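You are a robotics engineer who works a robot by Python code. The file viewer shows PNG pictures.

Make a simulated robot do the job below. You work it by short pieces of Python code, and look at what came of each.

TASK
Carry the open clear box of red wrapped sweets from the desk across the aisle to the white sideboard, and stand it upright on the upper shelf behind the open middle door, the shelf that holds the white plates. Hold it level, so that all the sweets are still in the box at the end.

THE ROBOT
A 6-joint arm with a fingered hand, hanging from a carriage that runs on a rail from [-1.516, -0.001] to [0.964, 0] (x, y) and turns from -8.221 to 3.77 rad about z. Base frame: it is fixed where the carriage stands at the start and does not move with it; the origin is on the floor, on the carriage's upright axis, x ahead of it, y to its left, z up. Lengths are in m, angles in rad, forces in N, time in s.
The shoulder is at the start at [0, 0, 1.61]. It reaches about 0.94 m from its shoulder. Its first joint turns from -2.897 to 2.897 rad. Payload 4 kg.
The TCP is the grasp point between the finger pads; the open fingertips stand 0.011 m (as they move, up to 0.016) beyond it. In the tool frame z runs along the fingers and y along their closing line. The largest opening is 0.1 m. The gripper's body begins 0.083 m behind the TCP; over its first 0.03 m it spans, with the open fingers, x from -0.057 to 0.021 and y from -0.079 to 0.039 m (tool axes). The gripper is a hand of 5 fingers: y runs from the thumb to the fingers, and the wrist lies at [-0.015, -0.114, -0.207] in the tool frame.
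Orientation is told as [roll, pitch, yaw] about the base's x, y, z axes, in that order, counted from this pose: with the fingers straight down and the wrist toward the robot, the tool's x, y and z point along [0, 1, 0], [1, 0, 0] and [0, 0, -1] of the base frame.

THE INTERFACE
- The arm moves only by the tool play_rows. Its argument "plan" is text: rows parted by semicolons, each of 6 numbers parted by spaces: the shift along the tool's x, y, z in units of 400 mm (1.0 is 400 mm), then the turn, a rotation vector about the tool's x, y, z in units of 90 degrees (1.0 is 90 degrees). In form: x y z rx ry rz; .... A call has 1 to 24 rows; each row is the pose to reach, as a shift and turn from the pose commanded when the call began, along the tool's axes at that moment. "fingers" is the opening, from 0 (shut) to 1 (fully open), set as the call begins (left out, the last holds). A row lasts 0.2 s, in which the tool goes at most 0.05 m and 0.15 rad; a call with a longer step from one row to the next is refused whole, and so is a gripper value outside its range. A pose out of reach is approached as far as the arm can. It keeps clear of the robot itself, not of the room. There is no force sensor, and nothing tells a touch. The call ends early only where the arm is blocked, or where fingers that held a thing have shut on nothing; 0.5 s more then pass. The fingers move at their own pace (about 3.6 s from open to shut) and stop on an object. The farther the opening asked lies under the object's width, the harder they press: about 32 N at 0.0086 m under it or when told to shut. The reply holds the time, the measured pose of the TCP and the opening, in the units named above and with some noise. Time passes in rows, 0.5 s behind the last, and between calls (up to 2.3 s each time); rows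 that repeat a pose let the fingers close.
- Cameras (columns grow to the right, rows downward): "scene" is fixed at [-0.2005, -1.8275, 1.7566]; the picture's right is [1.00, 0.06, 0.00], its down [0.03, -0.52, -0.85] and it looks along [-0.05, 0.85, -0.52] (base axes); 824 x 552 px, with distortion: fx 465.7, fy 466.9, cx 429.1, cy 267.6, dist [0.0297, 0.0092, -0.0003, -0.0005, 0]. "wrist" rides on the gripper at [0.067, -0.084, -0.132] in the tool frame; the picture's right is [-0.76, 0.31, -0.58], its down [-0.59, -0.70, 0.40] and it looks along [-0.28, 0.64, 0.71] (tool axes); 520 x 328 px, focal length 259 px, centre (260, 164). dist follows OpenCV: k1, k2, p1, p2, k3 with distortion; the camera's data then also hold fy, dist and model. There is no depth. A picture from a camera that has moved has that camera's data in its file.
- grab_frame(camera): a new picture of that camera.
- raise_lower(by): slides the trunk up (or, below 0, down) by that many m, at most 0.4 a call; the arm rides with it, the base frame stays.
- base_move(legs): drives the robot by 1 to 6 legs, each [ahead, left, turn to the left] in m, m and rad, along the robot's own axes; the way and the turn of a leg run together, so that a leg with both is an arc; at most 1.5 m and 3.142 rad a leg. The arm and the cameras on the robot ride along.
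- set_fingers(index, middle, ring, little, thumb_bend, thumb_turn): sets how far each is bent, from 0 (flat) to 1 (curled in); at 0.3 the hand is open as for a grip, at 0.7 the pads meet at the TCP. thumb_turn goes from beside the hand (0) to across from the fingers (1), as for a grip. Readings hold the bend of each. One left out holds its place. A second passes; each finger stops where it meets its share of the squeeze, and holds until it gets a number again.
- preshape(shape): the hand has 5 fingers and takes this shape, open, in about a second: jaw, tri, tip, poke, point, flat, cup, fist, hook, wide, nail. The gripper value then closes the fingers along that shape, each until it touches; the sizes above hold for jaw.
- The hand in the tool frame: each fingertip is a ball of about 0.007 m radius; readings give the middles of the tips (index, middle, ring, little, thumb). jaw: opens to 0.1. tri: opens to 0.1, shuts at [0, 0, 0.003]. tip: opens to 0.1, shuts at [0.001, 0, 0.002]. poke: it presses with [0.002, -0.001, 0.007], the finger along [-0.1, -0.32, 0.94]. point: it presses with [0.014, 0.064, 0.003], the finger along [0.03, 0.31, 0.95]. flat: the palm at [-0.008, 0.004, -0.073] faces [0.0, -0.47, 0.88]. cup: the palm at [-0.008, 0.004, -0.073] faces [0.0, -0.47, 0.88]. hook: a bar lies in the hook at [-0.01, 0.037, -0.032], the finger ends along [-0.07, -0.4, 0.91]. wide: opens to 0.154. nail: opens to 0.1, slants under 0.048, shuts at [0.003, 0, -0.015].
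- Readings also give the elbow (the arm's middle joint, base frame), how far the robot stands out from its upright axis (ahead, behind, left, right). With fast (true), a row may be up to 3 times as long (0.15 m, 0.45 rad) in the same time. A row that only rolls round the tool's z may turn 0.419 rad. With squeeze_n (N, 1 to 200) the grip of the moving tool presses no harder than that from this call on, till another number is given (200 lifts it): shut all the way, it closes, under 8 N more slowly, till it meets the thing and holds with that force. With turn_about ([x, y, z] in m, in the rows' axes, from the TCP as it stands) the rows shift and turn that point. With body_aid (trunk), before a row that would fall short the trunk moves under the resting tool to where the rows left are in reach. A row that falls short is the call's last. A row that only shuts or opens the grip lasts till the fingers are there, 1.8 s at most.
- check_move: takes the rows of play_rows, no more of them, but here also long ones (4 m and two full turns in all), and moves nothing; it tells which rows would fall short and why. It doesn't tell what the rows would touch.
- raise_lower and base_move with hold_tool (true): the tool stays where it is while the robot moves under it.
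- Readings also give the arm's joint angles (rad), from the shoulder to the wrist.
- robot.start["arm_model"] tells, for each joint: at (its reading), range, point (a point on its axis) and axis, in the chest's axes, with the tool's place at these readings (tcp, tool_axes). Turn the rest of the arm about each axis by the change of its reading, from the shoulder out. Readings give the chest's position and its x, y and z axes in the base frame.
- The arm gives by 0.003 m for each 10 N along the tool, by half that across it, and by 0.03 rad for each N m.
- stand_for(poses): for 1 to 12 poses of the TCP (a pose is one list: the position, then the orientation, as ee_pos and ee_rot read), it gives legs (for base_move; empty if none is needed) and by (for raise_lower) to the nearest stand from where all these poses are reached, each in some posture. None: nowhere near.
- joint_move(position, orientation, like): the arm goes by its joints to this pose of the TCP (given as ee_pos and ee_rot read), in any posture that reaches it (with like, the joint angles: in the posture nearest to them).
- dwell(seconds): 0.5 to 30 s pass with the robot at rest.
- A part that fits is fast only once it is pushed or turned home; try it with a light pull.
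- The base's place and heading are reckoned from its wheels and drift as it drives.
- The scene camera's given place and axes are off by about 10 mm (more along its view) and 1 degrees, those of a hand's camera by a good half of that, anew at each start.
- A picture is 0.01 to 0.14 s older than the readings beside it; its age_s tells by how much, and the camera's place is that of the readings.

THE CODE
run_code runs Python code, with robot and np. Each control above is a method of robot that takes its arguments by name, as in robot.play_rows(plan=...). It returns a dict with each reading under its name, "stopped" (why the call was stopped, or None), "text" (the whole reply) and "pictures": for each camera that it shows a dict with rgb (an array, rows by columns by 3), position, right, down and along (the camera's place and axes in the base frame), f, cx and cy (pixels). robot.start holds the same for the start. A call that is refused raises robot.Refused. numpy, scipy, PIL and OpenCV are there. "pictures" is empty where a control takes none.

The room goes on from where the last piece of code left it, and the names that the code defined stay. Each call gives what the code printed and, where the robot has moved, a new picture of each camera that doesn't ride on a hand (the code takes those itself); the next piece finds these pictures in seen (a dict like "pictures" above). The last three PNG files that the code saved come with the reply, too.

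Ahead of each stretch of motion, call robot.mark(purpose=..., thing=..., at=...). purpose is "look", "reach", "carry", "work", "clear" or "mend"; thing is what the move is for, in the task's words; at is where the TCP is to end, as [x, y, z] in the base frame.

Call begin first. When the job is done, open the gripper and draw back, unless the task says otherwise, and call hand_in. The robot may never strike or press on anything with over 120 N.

Request:
begin()

```text
The code runs in /workdir/runs/start0.
t: 0.0
ee_pos: [0.139, -0.3901, 0.9771]
ee_rot: [-0.001, 0.0, 0.001]
grip_width: 0.1
shape: jaw
bend: [0.3, 0.3, 0.3, 0.3, 0.3, 0.98]
fingertips: [[0.0054, 0.0548, 0.0004], [-0.0111, 0.0577, 0.0044], [-0.028, 0.0572, -0.0003], [-0.0434, 0.0528, -0.021], [-0.0001, -0.058, 0.0026]]
joint angles: [1.7, 0.316, 0.0, 1.066, -1.447, -0.925, -0.316]
elbow: [-0.0225, -0.1496, 1.2702]
trunk travel left (down, up): [-0.563, 0.037]
robot x, y, heading: [-0.0007, -0.0005, 0.0]
stands out: [0.312, 0.097, 0.094, 0.454]
chest position: [0.0007, 0.0008, 1.6103]
chest axes: [[1.0, 0.0, 0.0], [0.0, 1.0, 0.0], [0.0, 0.0, 1.0]]
at 0 s; pictures: scene
```

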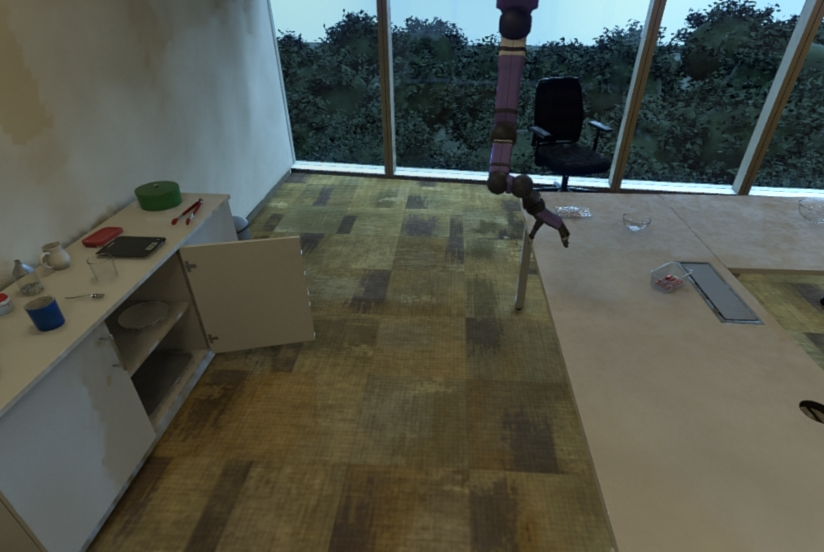

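```python
import json
from PIL import Image
s=robot.start
for k,v in s.items():
    if k not in('pictures',): print(k, v)
for c,p in s['pictures'].items():
    print(c,{k:v for k,v in p.items() if k!='rgb'})
sc=s['pictures']['scene']
im=Image.fromarray(sc['rgb'])
im.crop((620,230,740,320)).resize((1200,900),Image.BICUBIC).save('box.png')
im.crop((80,220,330,460)).resize((1125,1080),Image.BICUBIC).save('side.png')
w=robot.grab_frame(camera='wrist')
print(w['text'])
wp=w['pictures']['wrist']
print({k:v for k,v in wp.items() if k!='rgb'})
Image.fromarray(wp['rgb']).resize((1040,656),Image.BICUBIC).save('w.png')
```

```text
stopped None
text t: 0.0
ee_pos: [0.139, -0.3901, 0.9771]
ee_rot: [-0.001, 0.0, 0.001]
grip_width: 0.1
shape: jaw
bend: [0.3, 0.3, 0.3, 0.3, 0.3, 0.98]
fingertips: [[0.0054, 0.0548, 0.0004], [-0.0111, 0.0577, 0.0044], [-0.028, 0.0572, -0.0003], [-0.0434, 0.0528, -0.021], [-0.0001, -0.058, 0.0026]]
joint angles: [1.7, 0.316, 0.0, 1.066, -1.447, -0.925, -0.316]
elbow: [-0.0225, -0.1496, 1.2702]
trunk travel left (down, up): [-0.563, 0.037]
robot x, y, heading: [-0.0007, -0.0005, 0.0]
stands out: [0.312, 0.097, 0.094, 0.454]
chest position: [0.0007, 0.0008, 1.6103]
chest axes: [[1.0, 0.0, 0.0], [0.0, 1.0, 0.0], [0.0, 0.0, 1.0]]
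t 0.0
ee_pos [0.139, -0.3901, 0.9771]
ee_rot [-0.001, 0.0, 0.001]
grip_width 0.1
shape jaw
bend [0.3, 0.3, 0.3, 0.3, 0.3, 0.98]
fingertips [[0.0054, 0.0548, 0.0004], [-0.0111, 0.0577, 0.0044], [-0.028, 0.0572, -0.0003], [-0.0434, 0.0528, -0.021], [-0.0001, -0.058, 0.0026]]
joint angles [1.7, 0.316, 0.0, 1.066, -1.447, -0.925, -0.316]
elbow [-0.0225, -0.1496, 1.2702]
trunk travel left (down, up) [-0.563, 0.037]
robot x, y, heading [-0.0007, -0.0005, 0.0]
stands out [0.312, 0.097, 0.094, 0.454]
chest position [0.0007, 0.0008, 1.6103]
chest axes [[1.0, 0.0, 0.0], [0.0, 1.0, 0.0], [0.0, 0.0, 1.0]]
arm_model {'at': [1.69995, 0.31521, 0.0, 1.06605, -1.4467, -0.9252, -0.3159], 'range': [[-2.86234, 2.86234], [-1.15192, 2.16421], [0.0, 0.0], [0.03491, 2.56563], [-1.46608, 1.46608], [-2.00713, 2.00713], [-3.00197, 3.00197]], 'point': [[0.0, 0.0, 0.1028], [0.0, 0.0, 0.0], [-0.0044, -0.0342, -0.1058], [-0.0194, -0.1495, -0.3412], [-0.0501, -0.3857, -0.4251], [0.0256, -0.4051, -0.4269], [0.0677, -0.4051, -0.4828]], 'axis': [[0.0, 0.0, -1.0], [-0.9917, 0.1288, 0.0], [0.0, 0.0, 0.0], [-0.9917, 0.1288, 0.0], [0.0243, 0.1869, -0.9821], [-0.2482, -0.9505, -0.187], [0.602, -0.0001, -0.7985]], 'slides': [False, False, False, False, False, False, False], 'tcp': [0.1398, -0.3901, -0.6338], 'tool_axes': [[0.0001, 1.0, -0.0001], [1.0, -0.0001, 0.0003], [0.0003, -0.0001, -1.0]]}
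scene {'position': array([-0.2005, -1.8275,  1.7566]), 'right': array([0.9982, 0.0595, 0.    ]), 'down': array([ 0.0312, -0.5236, -0.8514]), 'along': array([-0.0507,  0.8499, -0.5245]), 'f': 465.7, 'cx': 429.1, 'cy': 267.6, 'fy': 466.9, 'dist': array([ 0.0297,  0.0092, -0.0003, -0.0005,  0.    ]), 'model': 'radial', 'age_s': 0.027}
wrist {'position': array([ 0.057 , -0.3226,  1.1075]), 'right': array([ 0.307 , -0.757 ,  0.5769]), 'down': array([-0.703 , -0.5889, -0.3987]), 'along': array([ 0.6415, -0.2831, -0.7129]), 'f': 259.4, 'cx': 260.0, 'cy': 164.0, 'age_s': 0.038}
taken
{'position': array([ 0.057 , -0.3226,  1.1075]), 'right': array([ 0.307 , -0.757 ,  0.5769]), 'down': array([-0.703 , -0.5889, -0.3987]), 'along': array([ 0.6415, -0.2831, -0.7129]), 'f': 259.4, 'cx': 260.0, 'cy': 164.0, 'age_s': 0.038}
at 0 s; pictures: box.png, side.png, w.png
```

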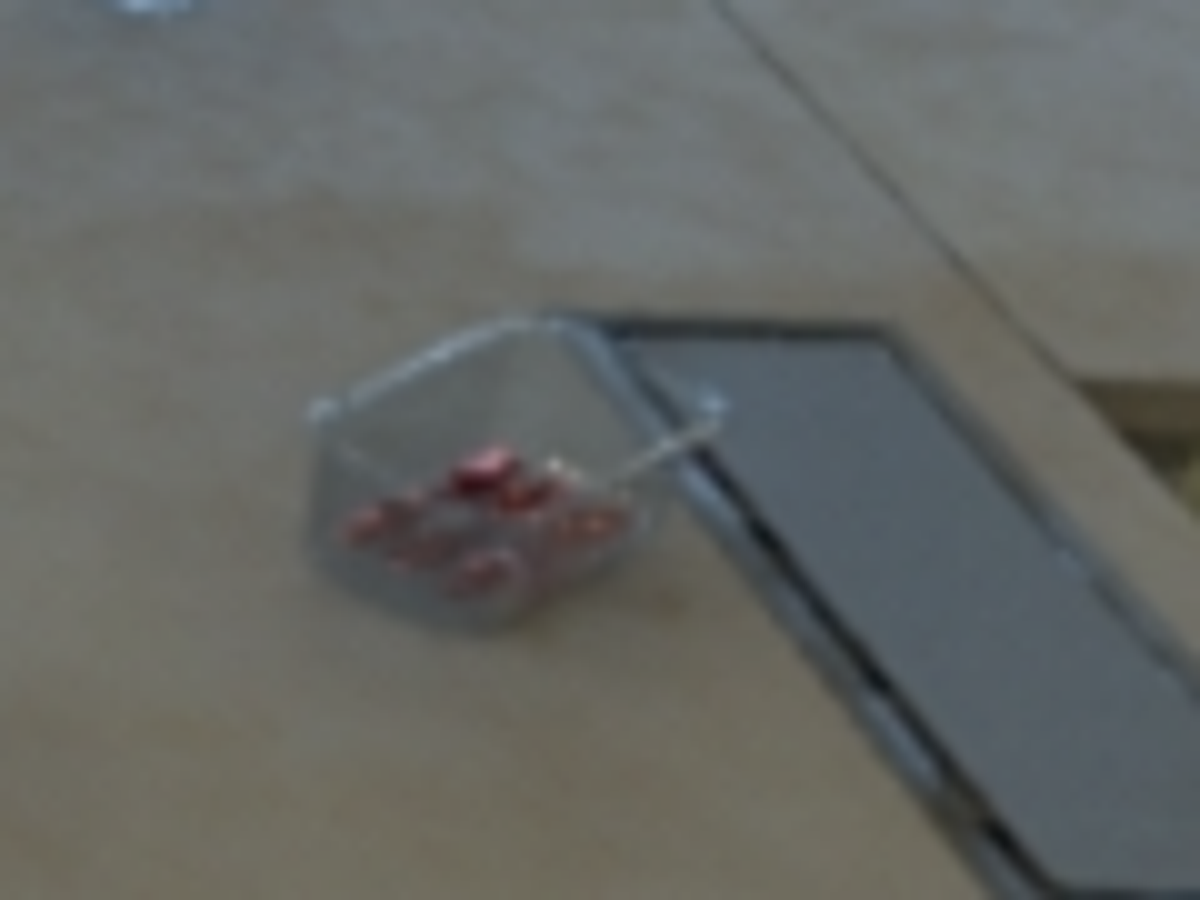

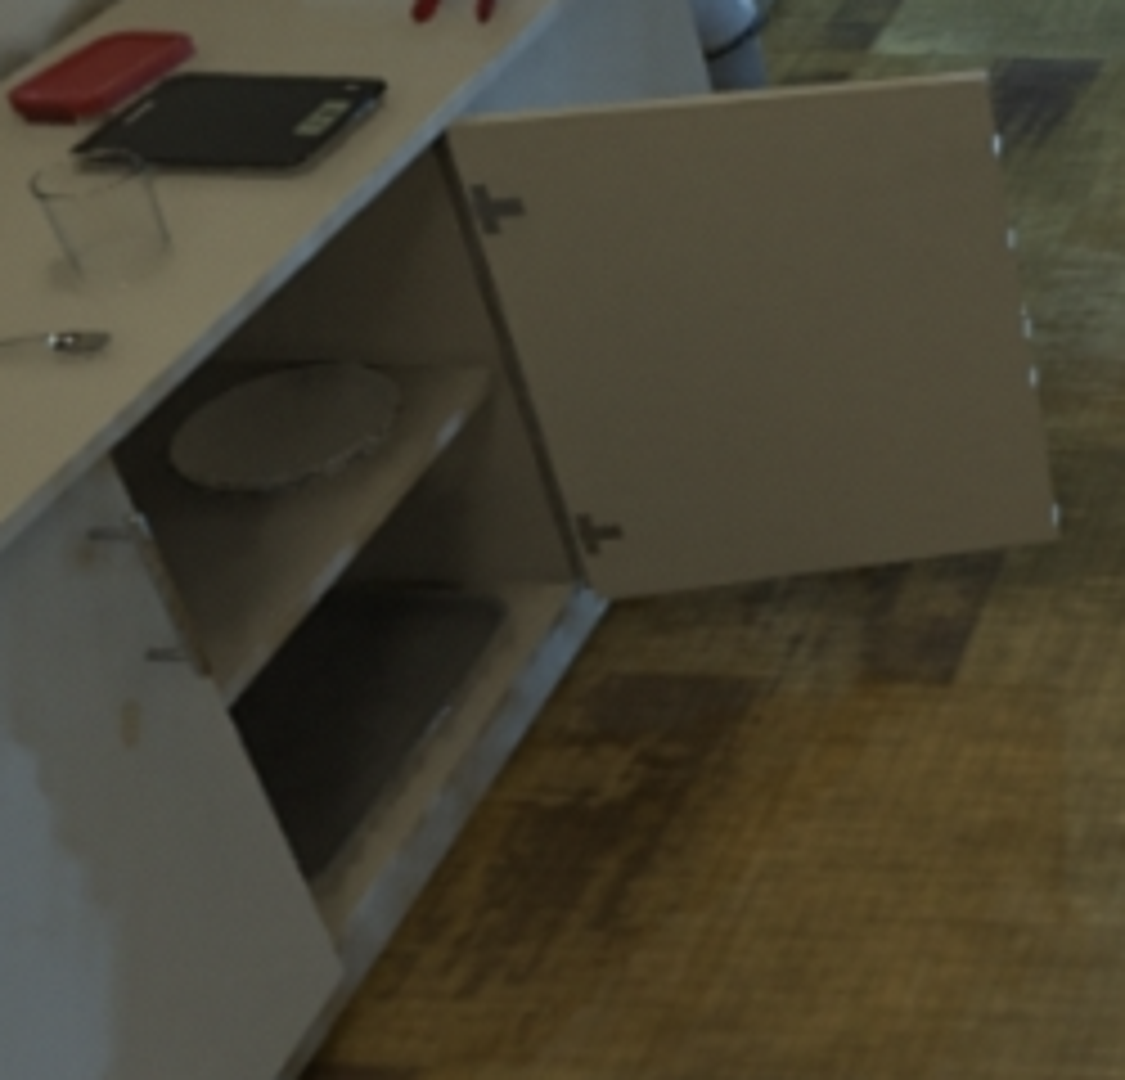

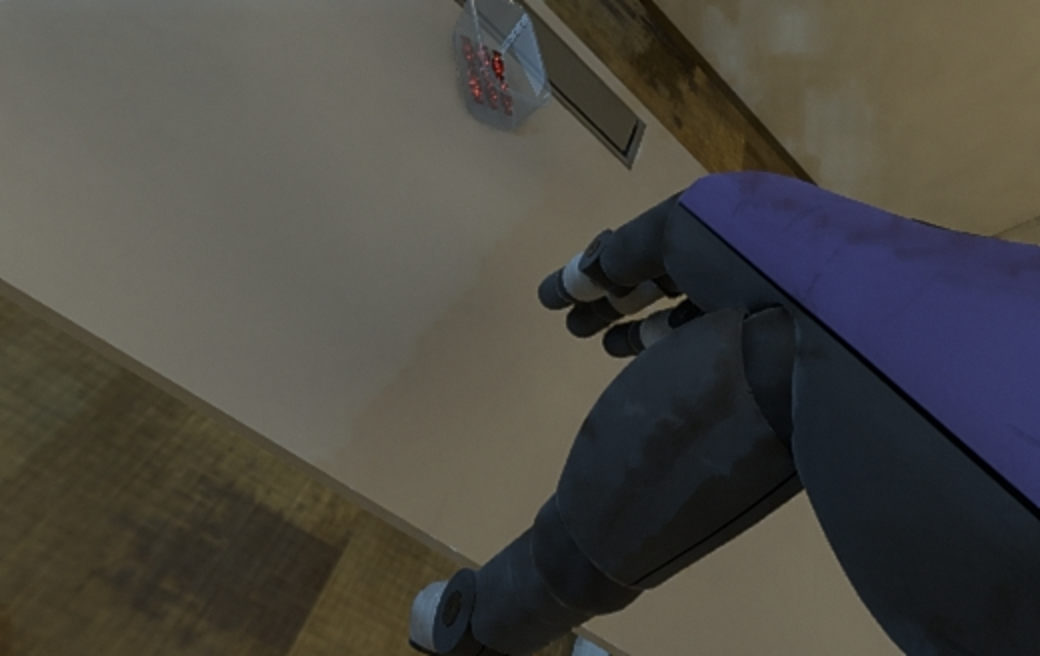

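```python
import cv2
from scipy.spatial.transform import Rotation as Rot
def grab(cam,n=6):
    ps=[robot.grab_frame(camera=cam)['pictures'][cam] for _ in range(n)]
    p=dict(ps[-1]); p['rgb']=np.mean([q['rgb'].astype(float) for q in ps],0)
    for k in('position','right','down','along'): p[k]=np.mean([q[k] for q in ps],0)
    return p
def Kd(p):
    K=np.array([[p['f'],0,p['cx']],[0,p.get('fy',p['f']),p['cy']],[0,0,1.]])
    return K,np.array(p.get('dist',np.zeros(5)),float)
def Rc(p): return np.array([p['right'],p['down'],p['along']],float)
def ray(p,uv):
    K,d=Kd(p)
    x=cv2.undistortPoints(np.array([[uv]],float),K,d)[0,0]
    v=Rc(p).T@np.array([x[0],x[1],1]); return np.array(p['position'],float),v/np.linalg.norm(v)
def onp(p,uv,ax,val):
    o,v=ray(p,uv); return o+v*(val-o[ax])/v[ax]
def proj(p,P):
    K,d=Kd(p); P=np.atleast_2d(np.array(P,float))
    Q=(P-p['position'])@Rc(p).T
    return cv2.projectPoints(Q,np.zeros(3),np.zeros(3),K,d)[0][:,0]
def tri(*obs):
    A=np.zeros((3,3));b=np.zeros(3);rs=[ray(p,uv) for p,uv in obs]
    for o,v in rs:
        M=np.eye(3)-np.outer(v,v);A+=M;b+=M@o
    X=np.linalg.solve(A,b)
    return X,[np.linalg.norm(np.cross(X-o,v)) for o,v in rs]
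def crop(p,box,sc,name,gain=1.0,gamma=1.0,lines=None,pts=None,grid=10):
    x0,y0,x1,y1=box
    a=np.clip((np.clip(p['rgb'][y0:y1,x0:x1].astype(float)/255*gain,0,1))**gamma*255,0,255).astype(np.float32)
    a=np.clip(cv2.resize(a,None,fx=sc,fy=sc,interpolation=cv2.INTER_CUBIC),0,255).astype(np.uint8).copy()
    f=lambda u:(int(round((u[0]-x0+.5)*sc-.5)),int(round((u[1]-y0+.5)*sc-.5)))
    if grid:
        for x in range((x0//grid+1)*grid,x1,grid):
            X=f((x,0))[0]; cv2.line(a,(X,0),(X,8),(255,255,0),1); cv2.putText(a,str(x),(X-12,20),0,0.4,(255,255,0),1)
        for y in range((y0//grid+1)*grid,y1,grid):
            Y=f((0,y))[1]; cv2.line(a,(0,Y),(8,Y),(255,255,0),1); cv2.putText(a,str(y),(10,Y+4),0,0.4,(255,255,0),1)
    for L in (lines or []):
        L=np.array(L,float)
        D=np.concatenate([np.linspace(L[i],L[i+1],12) for i in range(len(L)-1)])
        ok=((D-p['position'])@Rc(p)[2])>0.02
        U=proj(p,D)
        for i in range(len(U)-1):
            if ok[i] and ok[i+1] and np.abs(U[i:i+2]).max()<3000: cv2.line(a,f(U[i]),f(U[i+1]),(0,255,0),1,cv2.LINE_AA)
    if pts is not None:
        for u in proj(p,pts): cv2.circle(a,f(u),4,(255,0,255),1,cv2.LINE_AA)
    Image.fromarray(a).save(name)
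S0=grab('scene',12); W0=grab('wrist',12)
crop(W0,(205,0,335,95),9,'w.png',gain=1.6)
crop(S0,(635,245,775,335),9,'box.png',gain=1.5)
crop(S0,(470,150,610,320),6,'arm.png',gain=1.8,pts=[s['ee_pos'],s['elbow']]+[np.array(s['ee_pos'])+np.array([t[1],t[0],-t[2]]) for t in s['fingertips']]+[np.array(q)+s['chest position'] for q in s['arm_model']['point']])
```

```text
at 0 s; pictures: w.png, box.png, arm.png
```

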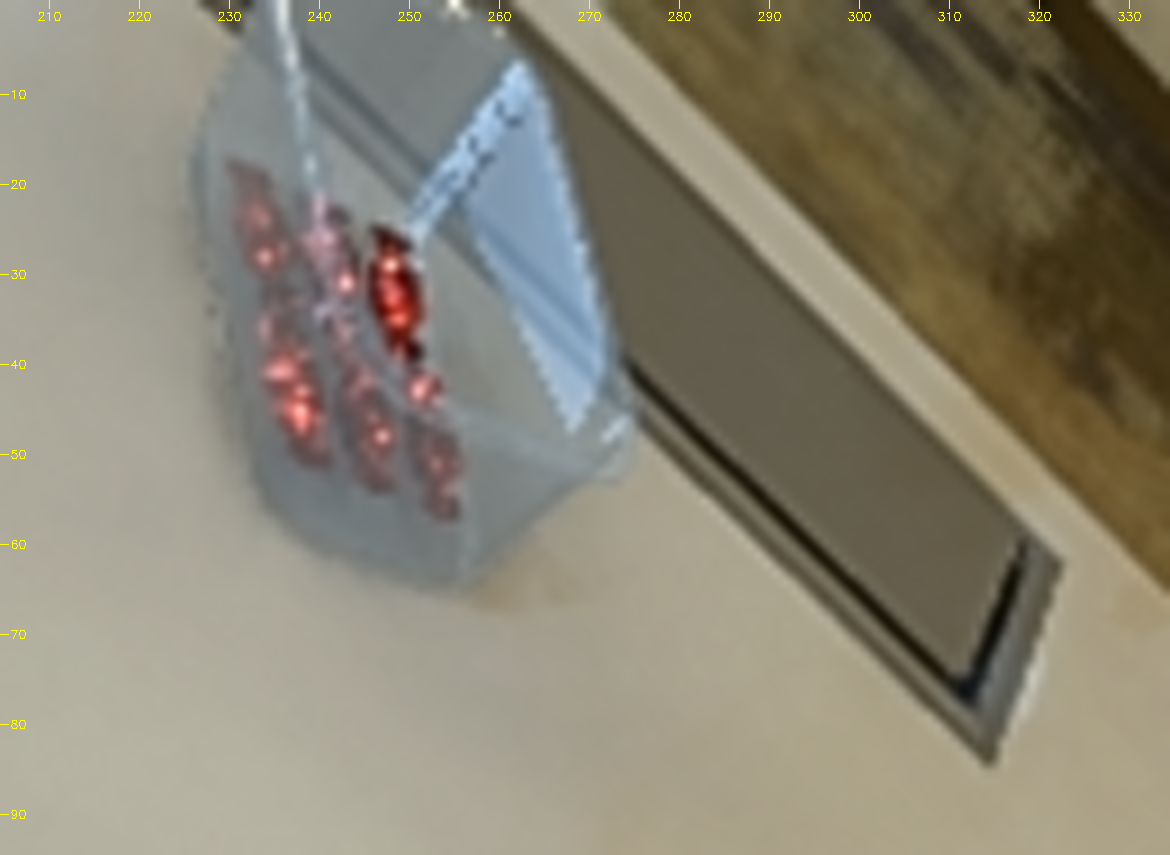

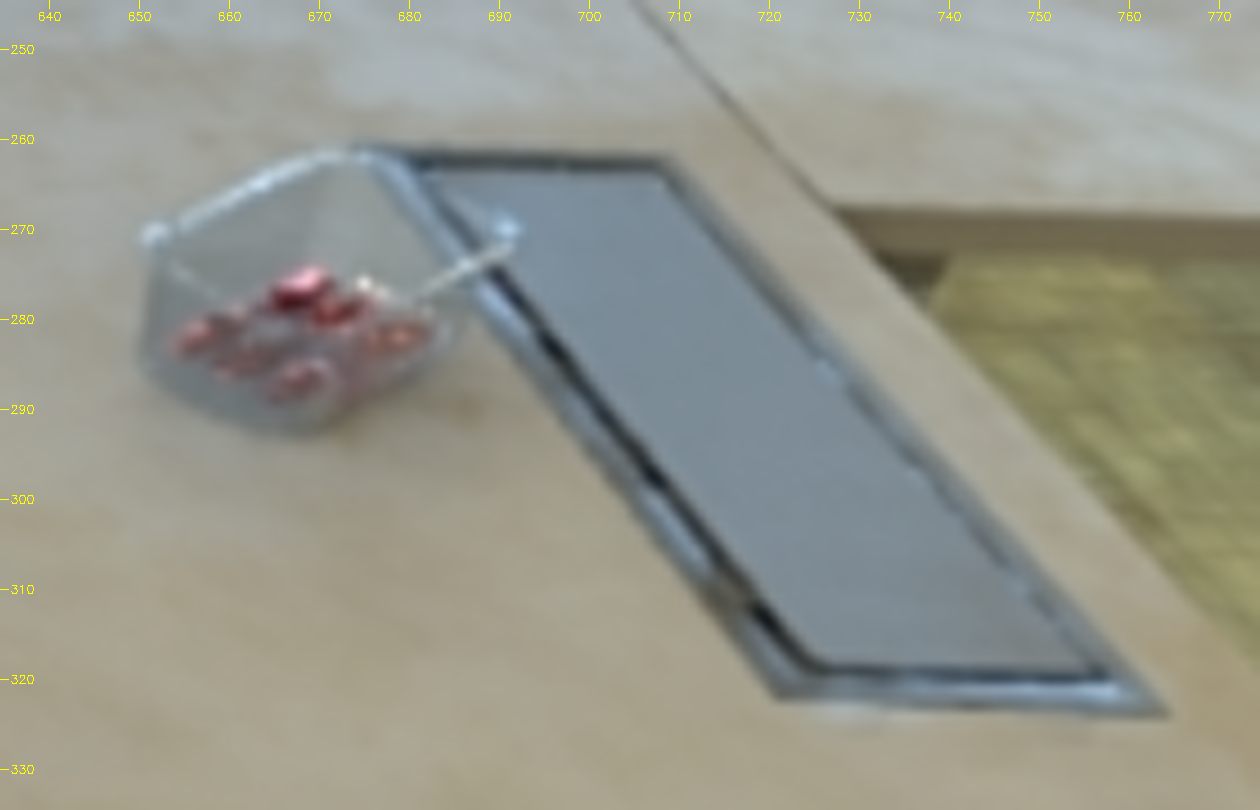

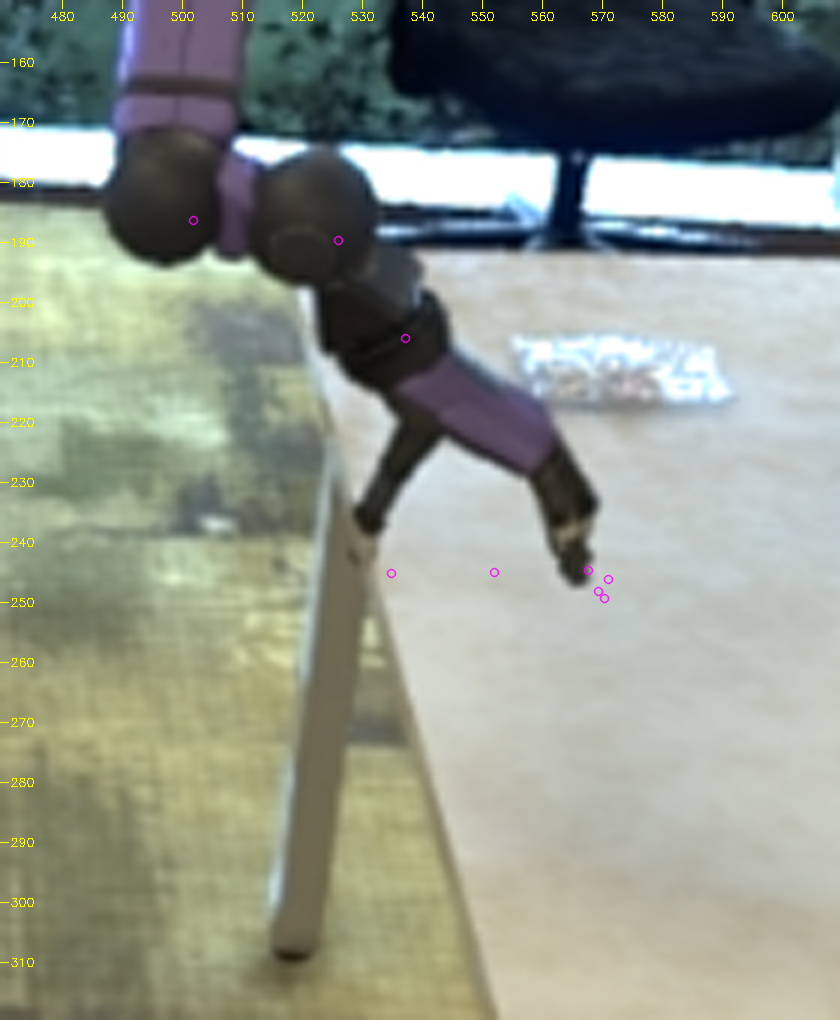

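```python
crop(S0,(90,230,240,450),6,'side.png',gain=2.2,gamma=0.7)
crop(S0,(0,150,340,552),3,'side2.png',gain=1.8,gamma=0.8,grid=20)
crop(S0,(0,0,824,552),2,'all.png',gain=1.4,gamma=0.8,grid=50)
```

```text
at 0 s; pictures: side.png, side2.png, all.png
```

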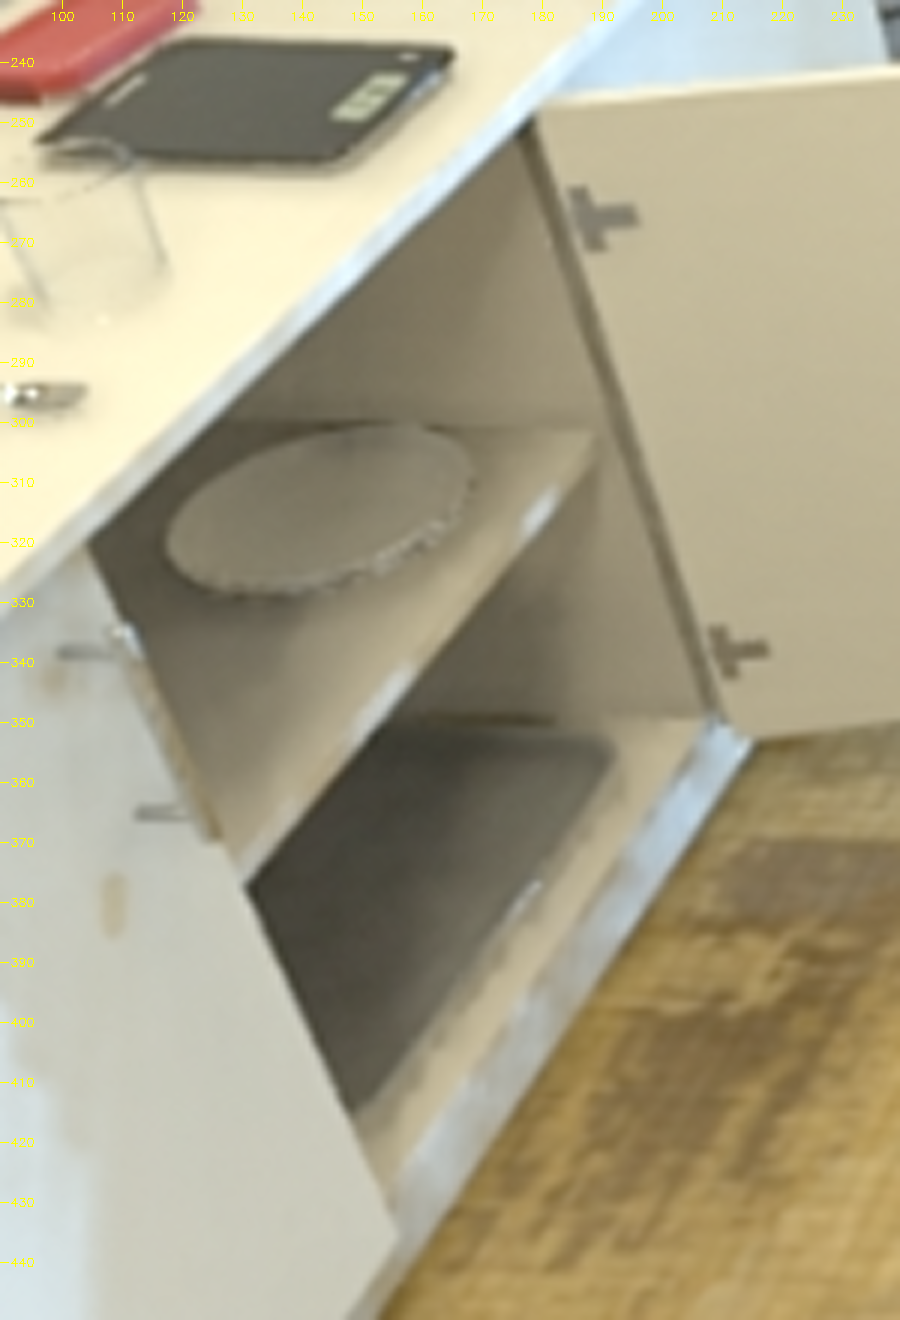

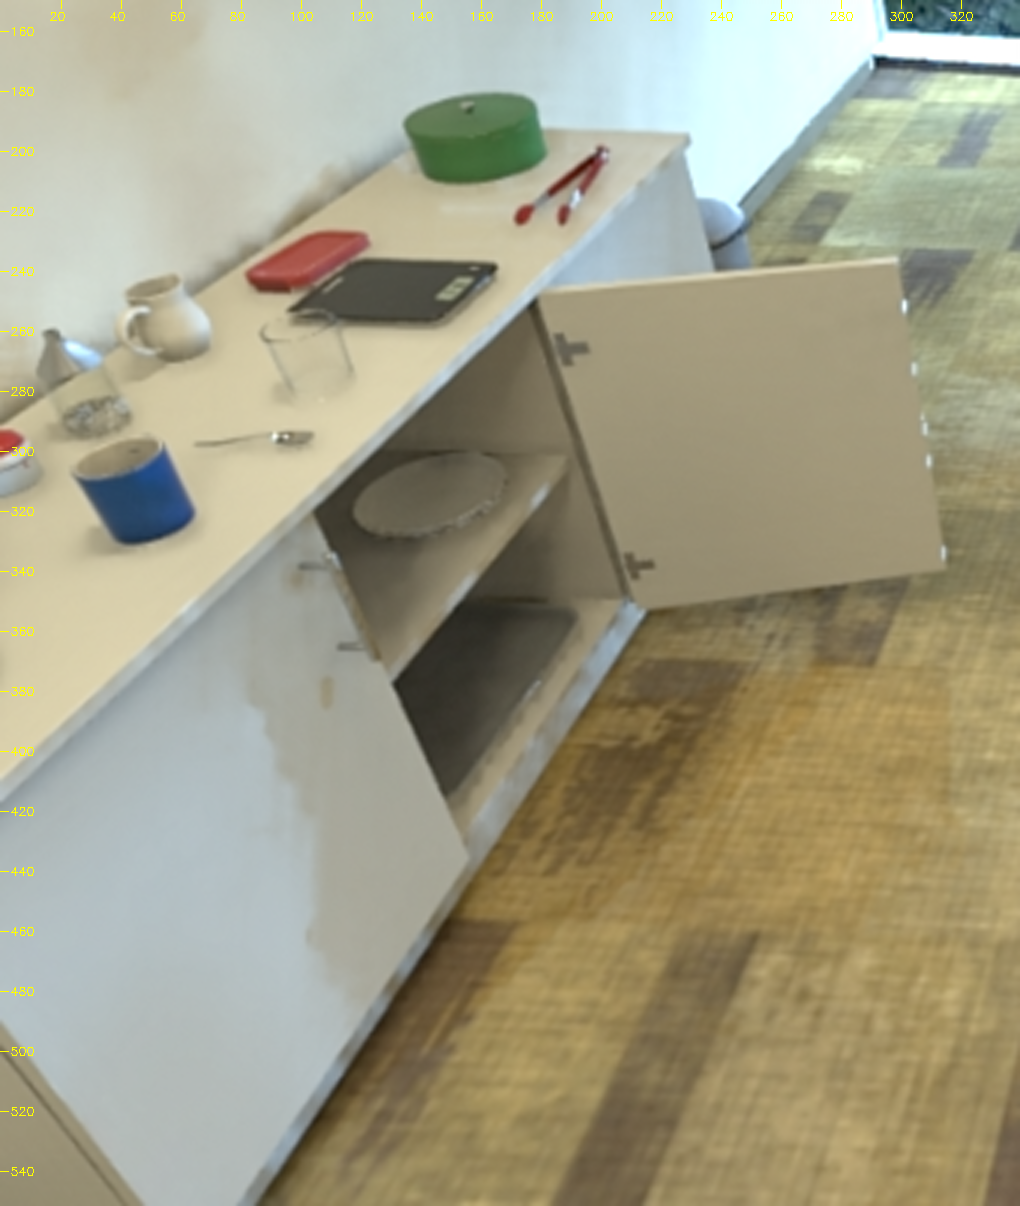

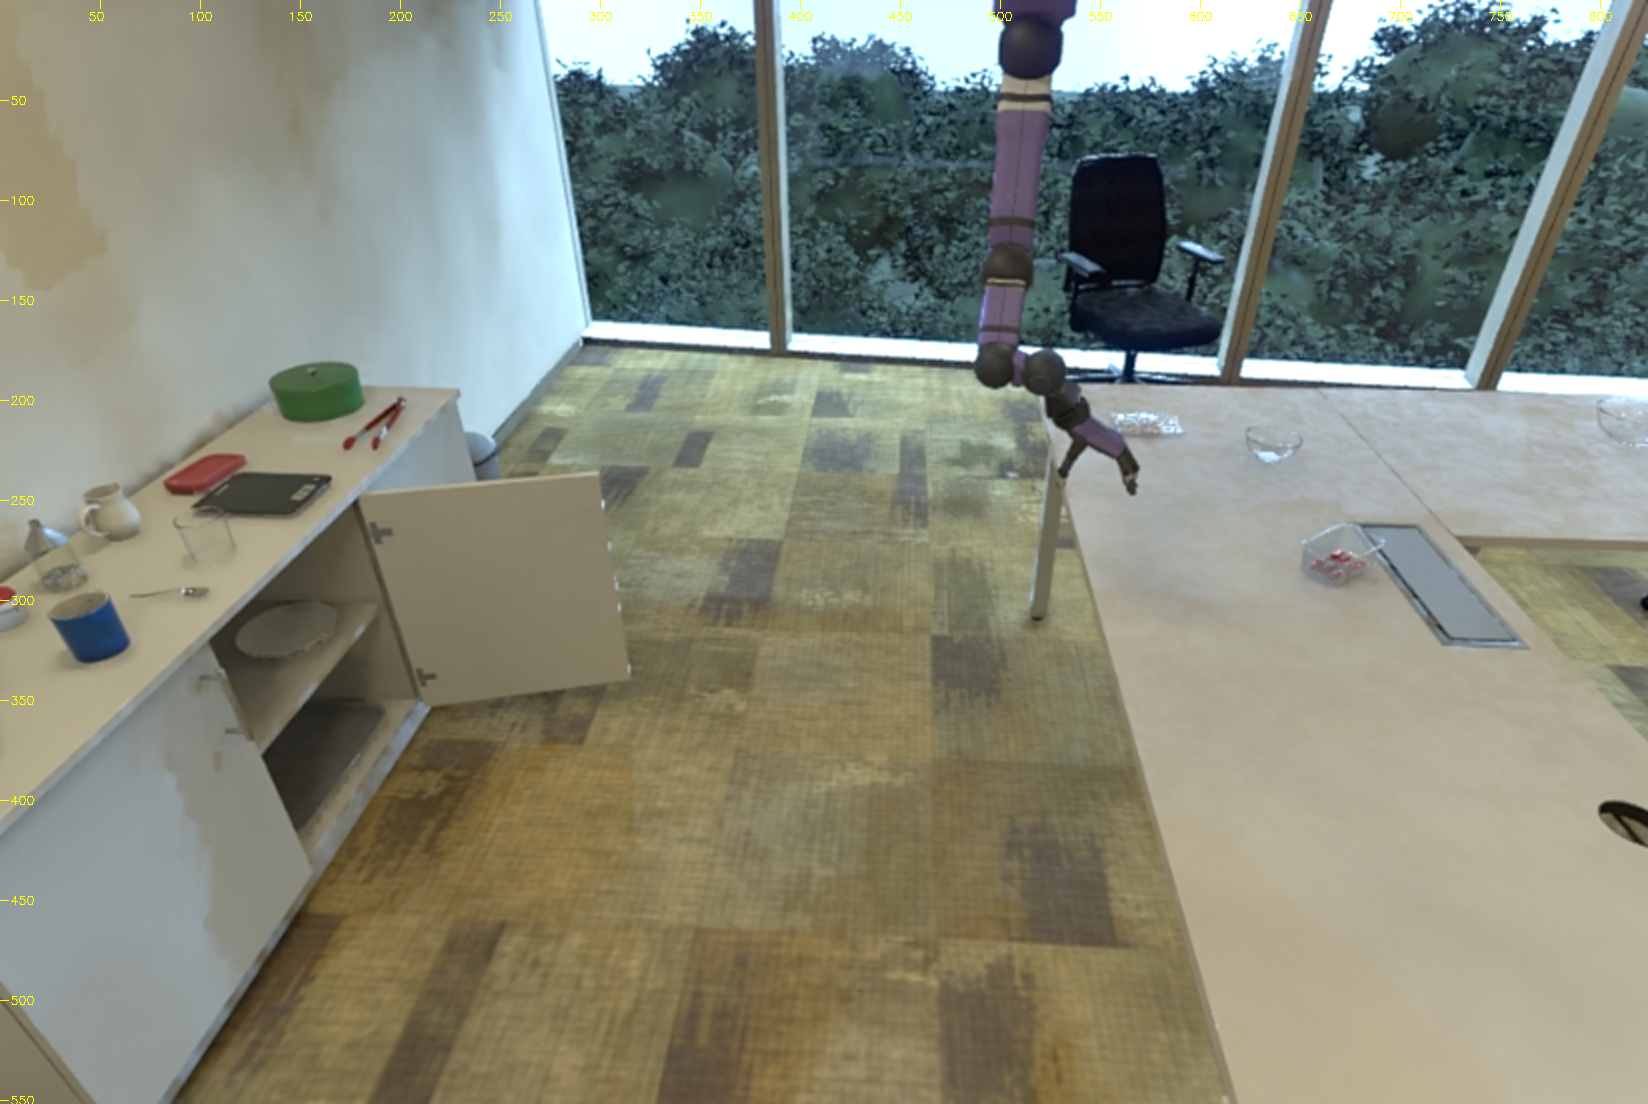

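```python
from scipy.ndimage import map_coordinates, gaussian_filter
from scipy.optimize import least_squares
def edge(p,a,b,w=3,n=30,sign=0,ch=None):
    g=p['rgb'].astype(float); 
    g=g.mean(2) if ch is None else g@np.array(ch,float)
    g=gaussian_filter(g,0.6)
    a=np.array(a,float);b=np.array(b,float);t=(b-a)/np.linalg.norm(b-a);nn=np.array([-t[1],t[0]])
    out=[];ss=np.arange(-w,w+.01,.1)
    for q in np.linspace(a,b,n):
        pr=np.mean([map_coordinates(g,((q+t*k)[None]+ss[:,None]*nn)[:,::-1].T,order=3,mode='nearest',prefilter=False) for k in(-1,0,1)],0)
        d=np.gradient(pr); d=np.abs(d) if sign==0 else d*sign
        out.append(q+nn*ss[np.argmax(d)])
    out=np.array(out)
    K,dd=Kd(p); U=cv2.undistortPoints(out[:,None],K,dd)[:,0]
    keep=np.ones(len(U),bool)
    for it in range(5):
        c=U[keep].mean(0); v=np.linalg.svd(U[keep]-c)[2]; r=(U-c)@v[1]*p['f']
        keep=np.abs(r)<max(2*r[keep].std(),0.15)
    tt=(U[keep]-c)@v[0]
    E=np.array([np.r_[c+v[0]*tt[0],1],np.r_[c+v[0]*tt[-1],1]])
    return dict(E=E,rms=r[keep].std(),n=keep.sum(),px=out[keep][[0,-1]])
L={}
L['desk_top_front']=(edge(S0,(549,300),(615,540),w=3),1)
L['sb_floor']=(edge(S0,(212,358),(90,548),w=3,ch=(0,0,1)),1)
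L['sb_top']=(edge(S0,(185,237.5),(3,403),w=2.5,ch=(1,0,-1)),1)
L['sb_top_low']=(edge(S0,(175,252),(107,317),w=2.5),1)
L['desk_far']=(edge(S0,(742,284),(820,368),w=3,ch=(0,0,1)),1)
L['win_floor']=(edge(S0,(295,169),(480,180),w=3),0)
L['desk_end']=(edge(S0,(625,193.5),(790,197.5),w=3),0)
L['mull1']=(edge(S0,(391,40),(395.5,160),w=2.5),2)
L['mull2']=(edge(S0,(638,45),(611,170),w=3),2)
L['mull3']=(edge(S0,(790,50),(738,175),w=4),2)
L['corner']=(edge(S0,(277,45),(295,155),w=3),2)
L['door_edge']=(edge(S0,(299,240),(314,336),w=3,ch=(0,0,1)),2)
L['door2_edge']=(edge(S0,(132,380),(147,413),w=2.5),2)
for k,(e,ax) in L.items():
    n=np.cross(*e['E']);n/=np.linalg.norm(n);n=Rc(S0).T@n
    print(k,round(e['rms'],2),e['n'],e['px'].round(1).tolist(),'dev deg',np.degrees(n[ax]).round(2))
```

```text
desk_top_front 0.06 28 [[547.5, 300.4], [615.4, 539.9]] dev deg -0.34
sb_floor 0.06 30 [[211.9, 357.9], [87.6, 546.5]] dev deg -0.63
sb_top 0.08 25 [[184.3, 236.8], [4.7, 404.8]] dev deg -0.7
sb_top_low 0.07 30 [[174.7, 251.6], [106.7, 316.7]] dev deg -0.61
desk_far 0.09 21 [[741.8, 284.2], [820.5, 367.5]] dev deg 0.03
win_floor 0.08 26 [[295.1, 167.9], [480.0, 179.7]] dev deg -2.22
desk_end 1.02 30 [[625.0, 193.3], [790.0, 196.4]] dev deg -0.31
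mull1 0.06 26 [[391.5, 40.0], [395.6, 160.0]] dev deg 0.37
mull2 0.06 24 [[636.7, 53.7], [609.9, 169.8]] dev deg 0.51
mull3 0.07 24 [[782.7, 57.1], [738.0, 170.0]] dev deg 0.61
corner 0.07 27 [[277.4, 44.9], [294.7, 155.0]] dev deg 0.19
door_edge 0.49 24 [[299.5, 239.9], [315.0, 335.8]] dev deg 0.18
door2_edge 0.06 30 [[131.4, 380.3], [146.2, 413.4]] dev deg 0.06
at 0 s; pictures: none, as the robot has not moved
```

```python
crop(S0,(480,0,580,260),5,'arm.png',gain=2.0,gamma=0.8,pts=[s['ee_pos'],s['elbow']]+[np.array(s['ee_pos'])+np.array([t[1],t[0],-t[2]]) for t in s['fingertips']]+[np.array(q)+s['chest position'] for q in s['arm_model']['point']])
AM=s['arm_model']; ch=np.array([0,0,1.61])
ptobs=[(np.array(AM['point'][4])+ch,(497.3,183.0)),(np.array(AM['point'][5])+ch,(521.8,186.3)),(np.array(AM['point'][1])+ch,(515,22.5))]
def corr(p,x):
    q=dict(p);R=Rc(p)@Rot.from_rotvec(x[:3]).as_matrix().T
    q['right'],q['down'],q['along']=R;q['position']=np.array(p['position'])+x[3:6];return q
use=['desk_top_front','sb_floor','sb_top','sb_top_low','desk_far','mull1','mull2','mull3','corner','door2_edge']
def res(x,show=False):
    q=corr(S0,x);r=[]
    for k in use:
        e,ax=L[k];n=np.cross(*e['E']);n/=np.linalg.norm(n);n=Rc(q).T@n
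        d=Rot.from_rotvec([0,0,x[6]]).apply(np.eye(3)[ax])
        ln=np.linalg.norm(e['px'][0]-e['px'][1])
        r.append(n@d/(0.15/ln+0.0003))
    for P,u in ptobs: r+=list((proj(q,P)[0]-u)/0.6)
    r+=list(x[:3]/0.012)+list(x[3:6]/0.008)+[x[6]/0.05]
    return np.array(r)
f=least_squares(res,np.zeros(7));xs=f.x
print(np.degrees(xs[:3]),xs[3:6],np.degrees(xs[6]));print(f.fun.round(1))
```

```text
[-0.44799093 -0.40419521 -0.37890579] [ 0.00065888  0.00344844 -0.00082336] 0.12062229373776631
[-0.4  0.7 -0.6  0.5  0.4  0.3 -0.2  0.4 -0.5  0.3  0.2 -0.2 -0.4 -0.1
  0.2  0.3 -0.7 -0.6 -0.6  0.1  0.4 -0.1  0. ]
at 0 s; pictures: arm.png
```

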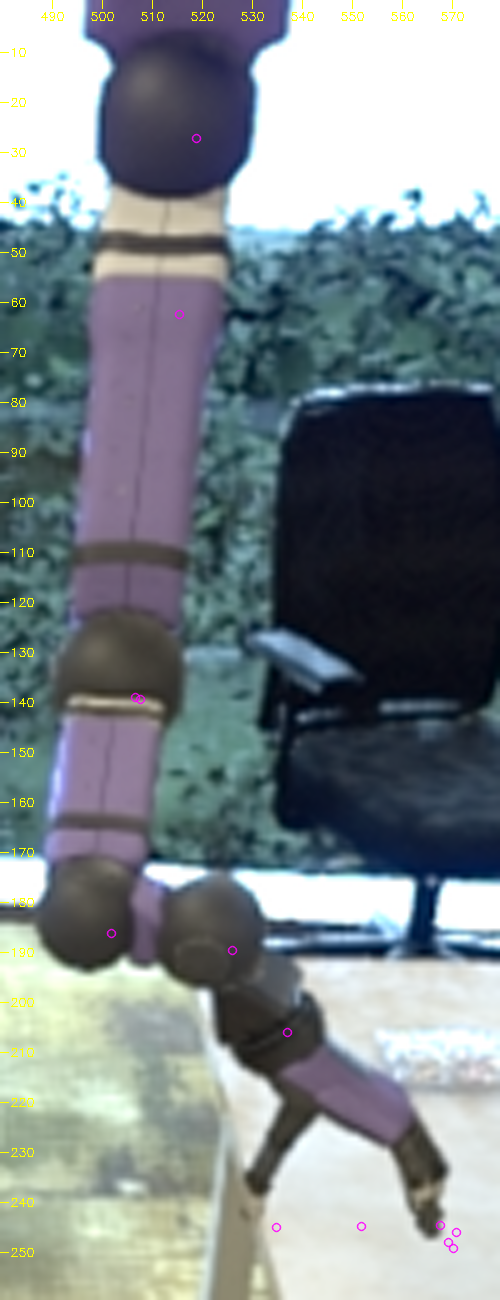

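```python
np.set_printoptions(precision=4,suppress=True,linewidth=150)
S=corr(S0,xs)
print('flap corners',tri((S,(720.8,322.2)),(W0,(314.8,84.8))),tri((S,(764.5,324)),(W0,(322.6,62.3))))
print('sweets', tri((S,(668,276.5)),(W0,(248.5,32.5))), tri((S,(657.5,282)),(W0,(233.2,25))),tri((S,(667.5,287)),(W0,(237,44))),tri((S,(679,282)),(W0,(253,50))))
print('desk leg',onp(S,(518.3,308.5),2,0))
for z in(0.70,0.72,0.74,0.76):
    print(z,'front',onp(S,(549.5,300.4),2,z),onp(W0,(0,138),2,z),onp(W0,(230,277),2,z))
print('sb floor',[onp(S,u,2,0) for u in L['sb_floor'][0]['px']])
for x in(-1.50,-1.53,-1.56,-1.59):
    print(x,'top',[onp(S,u,0,x) for u in L['sb_top'][0]['px']],'toplow',onp(S,(174.7,251.6),0,x))
    print('   hinge top',onp(S,(176,251),0,x),'hinge bot',onp(S,(207,349),0,x),'door2 bot',onp(S,(155.7,436),0,x),'door2 top',onp(S,(104,320),0,x))
```

```text
flap corners (array([ 0.7297, -0.5166,  0.7601]), [np.float64(0.004246031722716377), np.float64(0.004246031722716499)]) (array([ 0.8686, -0.5168,  0.761 ]), [np.float64(0.0046391122722829635), np.float64(0.004639112272282891)])
sweets (array([ 0.6296, -0.2946,  0.7933]), [np.float64(0.001962085986646342), np.float64(0.0019620859866463615)]) (array([ 0.6186, -0.265 ,  0.7671]), [np.float64(0.02037639181285552), np.float64(0.020376391812855412)]) (array([ 0.6446, -0.2879,  0.742 ]), [np.float64(0.0025946885867444585), np.float64(0.0025946885867443913)]) (array([ 0.6554, -0.3214,  0.7718]), [np.float64(0.013945387722542781), np.float64(0.013945387722542663)])
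desk leg [0.2437 0.5287 0.    ]
0.7 front [ 0.1921 -0.3501  0.7   ] [ 0.1887 -0.1485  0.7   ] [ 0.1851 -0.5159  0.7   ]
0.72 front [ 0.1847 -0.378   0.72  ] [ 0.1822 -0.157   0.72  ] [ 0.1788 -0.5064  0.72  ]
0.74 front [ 0.1772 -0.4059  0.74  ] [ 0.1757 -0.1656  0.74  ] [ 0.1726 -0.4969  0.74  ]
0.76 front [ 0.1698 -0.4339  0.76  ] [ 0.1693 -0.1741  0.76  ] [ 0.1663 -0.4874  0.76  ]
sb floor [array([-1.4506, -0.0112, -0.    ]), array([-1.45  , -0.9668,  0.    ])]
-1.5 top [array([-1.5   ,  0.145 ,  0.6491]), array([-1.5   , -0.9001,  0.6463])] toplow [-1.5     0.0409  0.6254]
   hinge top [-1.5     0.0513  0.6227] hinge bot [-1.5     0.0439  0.0114] door2 bot [-1.5    -0.479  -0.0375] door2 top [-1.5    -0.4728  0.6232]
-1.53 top [array([-1.53  ,  0.1904,  0.6236]), array([-1.53  , -0.8788,  0.6207])] toplow [-1.53    0.0839  0.5993]
   hinge top [-1.53    0.0946  0.5965] hinge bot [-1.53    0.087  -0.0289] door2 bot [-1.53   -0.4479 -0.0789] door2 top [-1.53   -0.4416  0.5971]
-1.56 top [array([-1.56  ,  0.2358,  0.598 ]), array([-1.56  , -0.8575,  0.5951])] toplow [-1.56    0.127   0.5732]
   hinge top [-1.56    0.1379  0.5704] hinge bot [-1.56    0.1301 -0.0691] door2 bot [-1.56   -0.4169 -0.1203] door2 top [-1.56   -0.4104  0.571 ]
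-1.59 top [array([-1.59  ,  0.2813,  0.5725]), array([-1.59  , -0.8362,  0.5695])] toplow [-1.59    0.17    0.5471]
   hinge top [-1.59    0.1811  0.5442] hinge bot [-1.59    0.1732 -0.1094] door2 bot [-1.59   -0.3859 -0.1616] door2 top [-1.59   -0.3793  0.5448]
at 0 s; pictures: none, as the robot has not moved
```

```python
print('right rim corner',tri((S,(691,270)),(W0,(262.5,7))),tri((S,(691,270)),(W0,(273,49))))
print('near rim corner',tri((S,(671.5,282.5)),(W0,(273,50))))
print('left rim corner',tri((S,(651.5,270.5)),(W0,(241.5,37))))
for z in(0.80,0.81,0.82,0.83):
    c=[onp(S,u,2,z) for u in[(651,270.5),(672,261.5),(691.5,270),(671.5,282.5)]]
    print(z,np.array(c)[:,:2].round(3).tolist(),[round(np.linalg.norm(c[i]-c[i-1]),3) for i in range(4)])
    c=[onp(W0,u,2,z) for u in[(241.5,37),(235.5,0),(262.5,7),(274,50)]]
    print('   w',np.array(c)[:,:2].round(3).tolist(),[round(np.linalg.norm(c[i]-c[i-1]),3) for i in range(4)])
for x in(-1.39,-1.41,-1.43,-1.45):
    h=onp(S,(176,251),0,x);hb=onp(S,(207,349),0,x)
    sh=onp(S,(188.5,301),1,(h[1]+hb[1])/2)
    print(x,'hinge',h,hb,'shelf corner',sh,'shelf near',onp(S,(129,371),2,sh[2]),'toplow',onp(S,(174.7,251.6),0,x+.02),'door2',onp(S,(155.7,436),0,x+.02),onp(S,(104,320),0,x+.0))
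    print('    plate',[onp(S,u,2,sh[2]+.03).round(3).tolist() for u in[(117,320),(135,328),(168,308),(153,300.5)]])
    print('    door tip',onp(S,(299,236),2,onp(S,(179,247),0,x+.01)[2]))
```

```text
right rim corner (array([ 0.7102, -0.2832,  0.8197]), [np.float64(0.003164062002042527), np.float64(0.003164062002042639)]) (array([ 0.6596, -0.3512,  0.8263]), [np.float64(0.03142597280250551), np.float64(0.03142597280250529)])
near rim corner (array([ 0.614 , -0.3596,  0.8105]), [np.float64(0.0033575117354522695), np.float64(0.003357511735452209)])
left rim corner (array([ 0.5642, -0.2914,  0.8134]), [np.float64(2.8251168398740927e-05), np.float64(2.8251168398548264e-05)])
0.8 [[0.573, -0.27], [0.678, -0.197], [0.727, -0.256], [0.619, -0.349]] [np.float64(0.091), np.float64(0.127), np.float64(0.077), np.float64(0.142)]
   w [[0.587, -0.29], [0.688, -0.227], [0.763, -0.279], [0.644, -0.362]] [np.float64(0.092), np.float64(0.119), np.float64(0.092), np.float64(0.145)]
0.81 [[0.565, -0.286], [0.669, -0.214], [0.718, -0.273], [0.61, -0.364]] [np.float64(0.09), np.float64(0.126), np.float64(0.076), np.float64(0.141)]
   w [[0.57, -0.291], [0.667, -0.23], [0.74, -0.28], [0.625, -0.361]] [np.float64(0.089), np.float64(0.115), np.float64(0.089), np.float64(0.14)]
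0.82 [[0.557, -0.302], [0.66, -0.231], [0.708, -0.289], [0.602, -0.38]] [np.float64(0.089), np.float64(0.125), np.float64(0.076), np.float64(0.139)]
   w [[0.553, -0.292], [0.647, -0.233], [0.717, -0.282], [0.606, -0.36]] [np.float64(0.086), np.float64(0.111), np.float64(0.086), np.float64(0.136)]
0.83 [[0.549, -0.318], [0.65, -0.248], [0.698, -0.306], [0.593, -0.395]] [np.float64(0.089), np.float64(0.123), np.float64(0.075), np.float64(0.138)]
   w [[0.536, -0.293], [0.626, -0.236], [0.694, -0.283], [0.587, -0.358]] [np.float64(0.083), np.float64(0.107), np.float64(0.083), np.float64(0.131)]
-1.39 hinge [-1.39   -0.1073  0.7185] [-1.39   -0.1141  0.159 ] shelf corner [-1.4061 -0.1107  0.4512] shelf near [-1.4082 -0.5623  0.4512] toplow [-1.37   -0.1456  0.7384] door2 [-1.37   -0.6135  0.1418] [-1.39   -0.5871  0.7191]
    plate [[-1.61, -0.3, 0.481], [-1.504, -0.348, 0.481], [-1.442, -0.206, 0.481], [-1.538, -0.156, 0.481]]
    door tip [-0.8921  0.0414  0.7314]
-1.41 hinge [-1.41   -0.0785  0.7011] [-1.41   -0.0854  0.1321] shelf corner [-1.4264 -0.082   0.4293] shelf near [-1.4285 -0.5411  0.4293] toplow [-1.39   -0.1169  0.721 ] door2 [-1.39   -0.5928  0.1142] [-1.41   -0.5663  0.7016]
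    plate [[-1.634, -0.274, 0.459], [-1.527, -0.323, 0.459], [-1.463, -0.179, 0.459], [-1.561, -0.127, 0.459]]
    door tip [-0.9038  0.073   0.7141]
-1.43 hinge [-1.43   -0.0497  0.6837] [-1.43   -0.0567  0.1053] shelf corner [-1.4466 -0.0532  0.4073] shelf near [-1.4488 -0.5199  0.4073] toplow [-1.41   -0.0882  0.7036] door2 [-1.41   -0.5721  0.0866] [-1.43   -0.5456  0.6842]
    plate [[-1.658, -0.248, 0.437], [-1.549, -0.297, 0.437], [-1.485, -0.151, 0.437], [-1.584, -0.098, 0.437]]
    door tip [-0.9155  0.1046  0.6967]
-1.45 hinge [-1.45   -0.0208  0.6662] [-1.45   -0.0279  0.0785] shelf corner [-1.4669 -0.0244  0.3854] shelf near [-1.4691 -0.4987  0.3854] toplow [-1.43   -0.0595  0.6862] door2 [-1.43   -0.5514  0.059 ] [-1.45   -0.5248  0.6668]
    plate [[-1.682, -0.222, 0.415], [-1.571, -0.272, 0.415], [-1.506, -0.123, 0.415], [-1.607, -0.069, 0.415]]
    door tip [-0.9273  0.1363  0.6793]
at 0 s; pictures: none, as the robot has not moved
```

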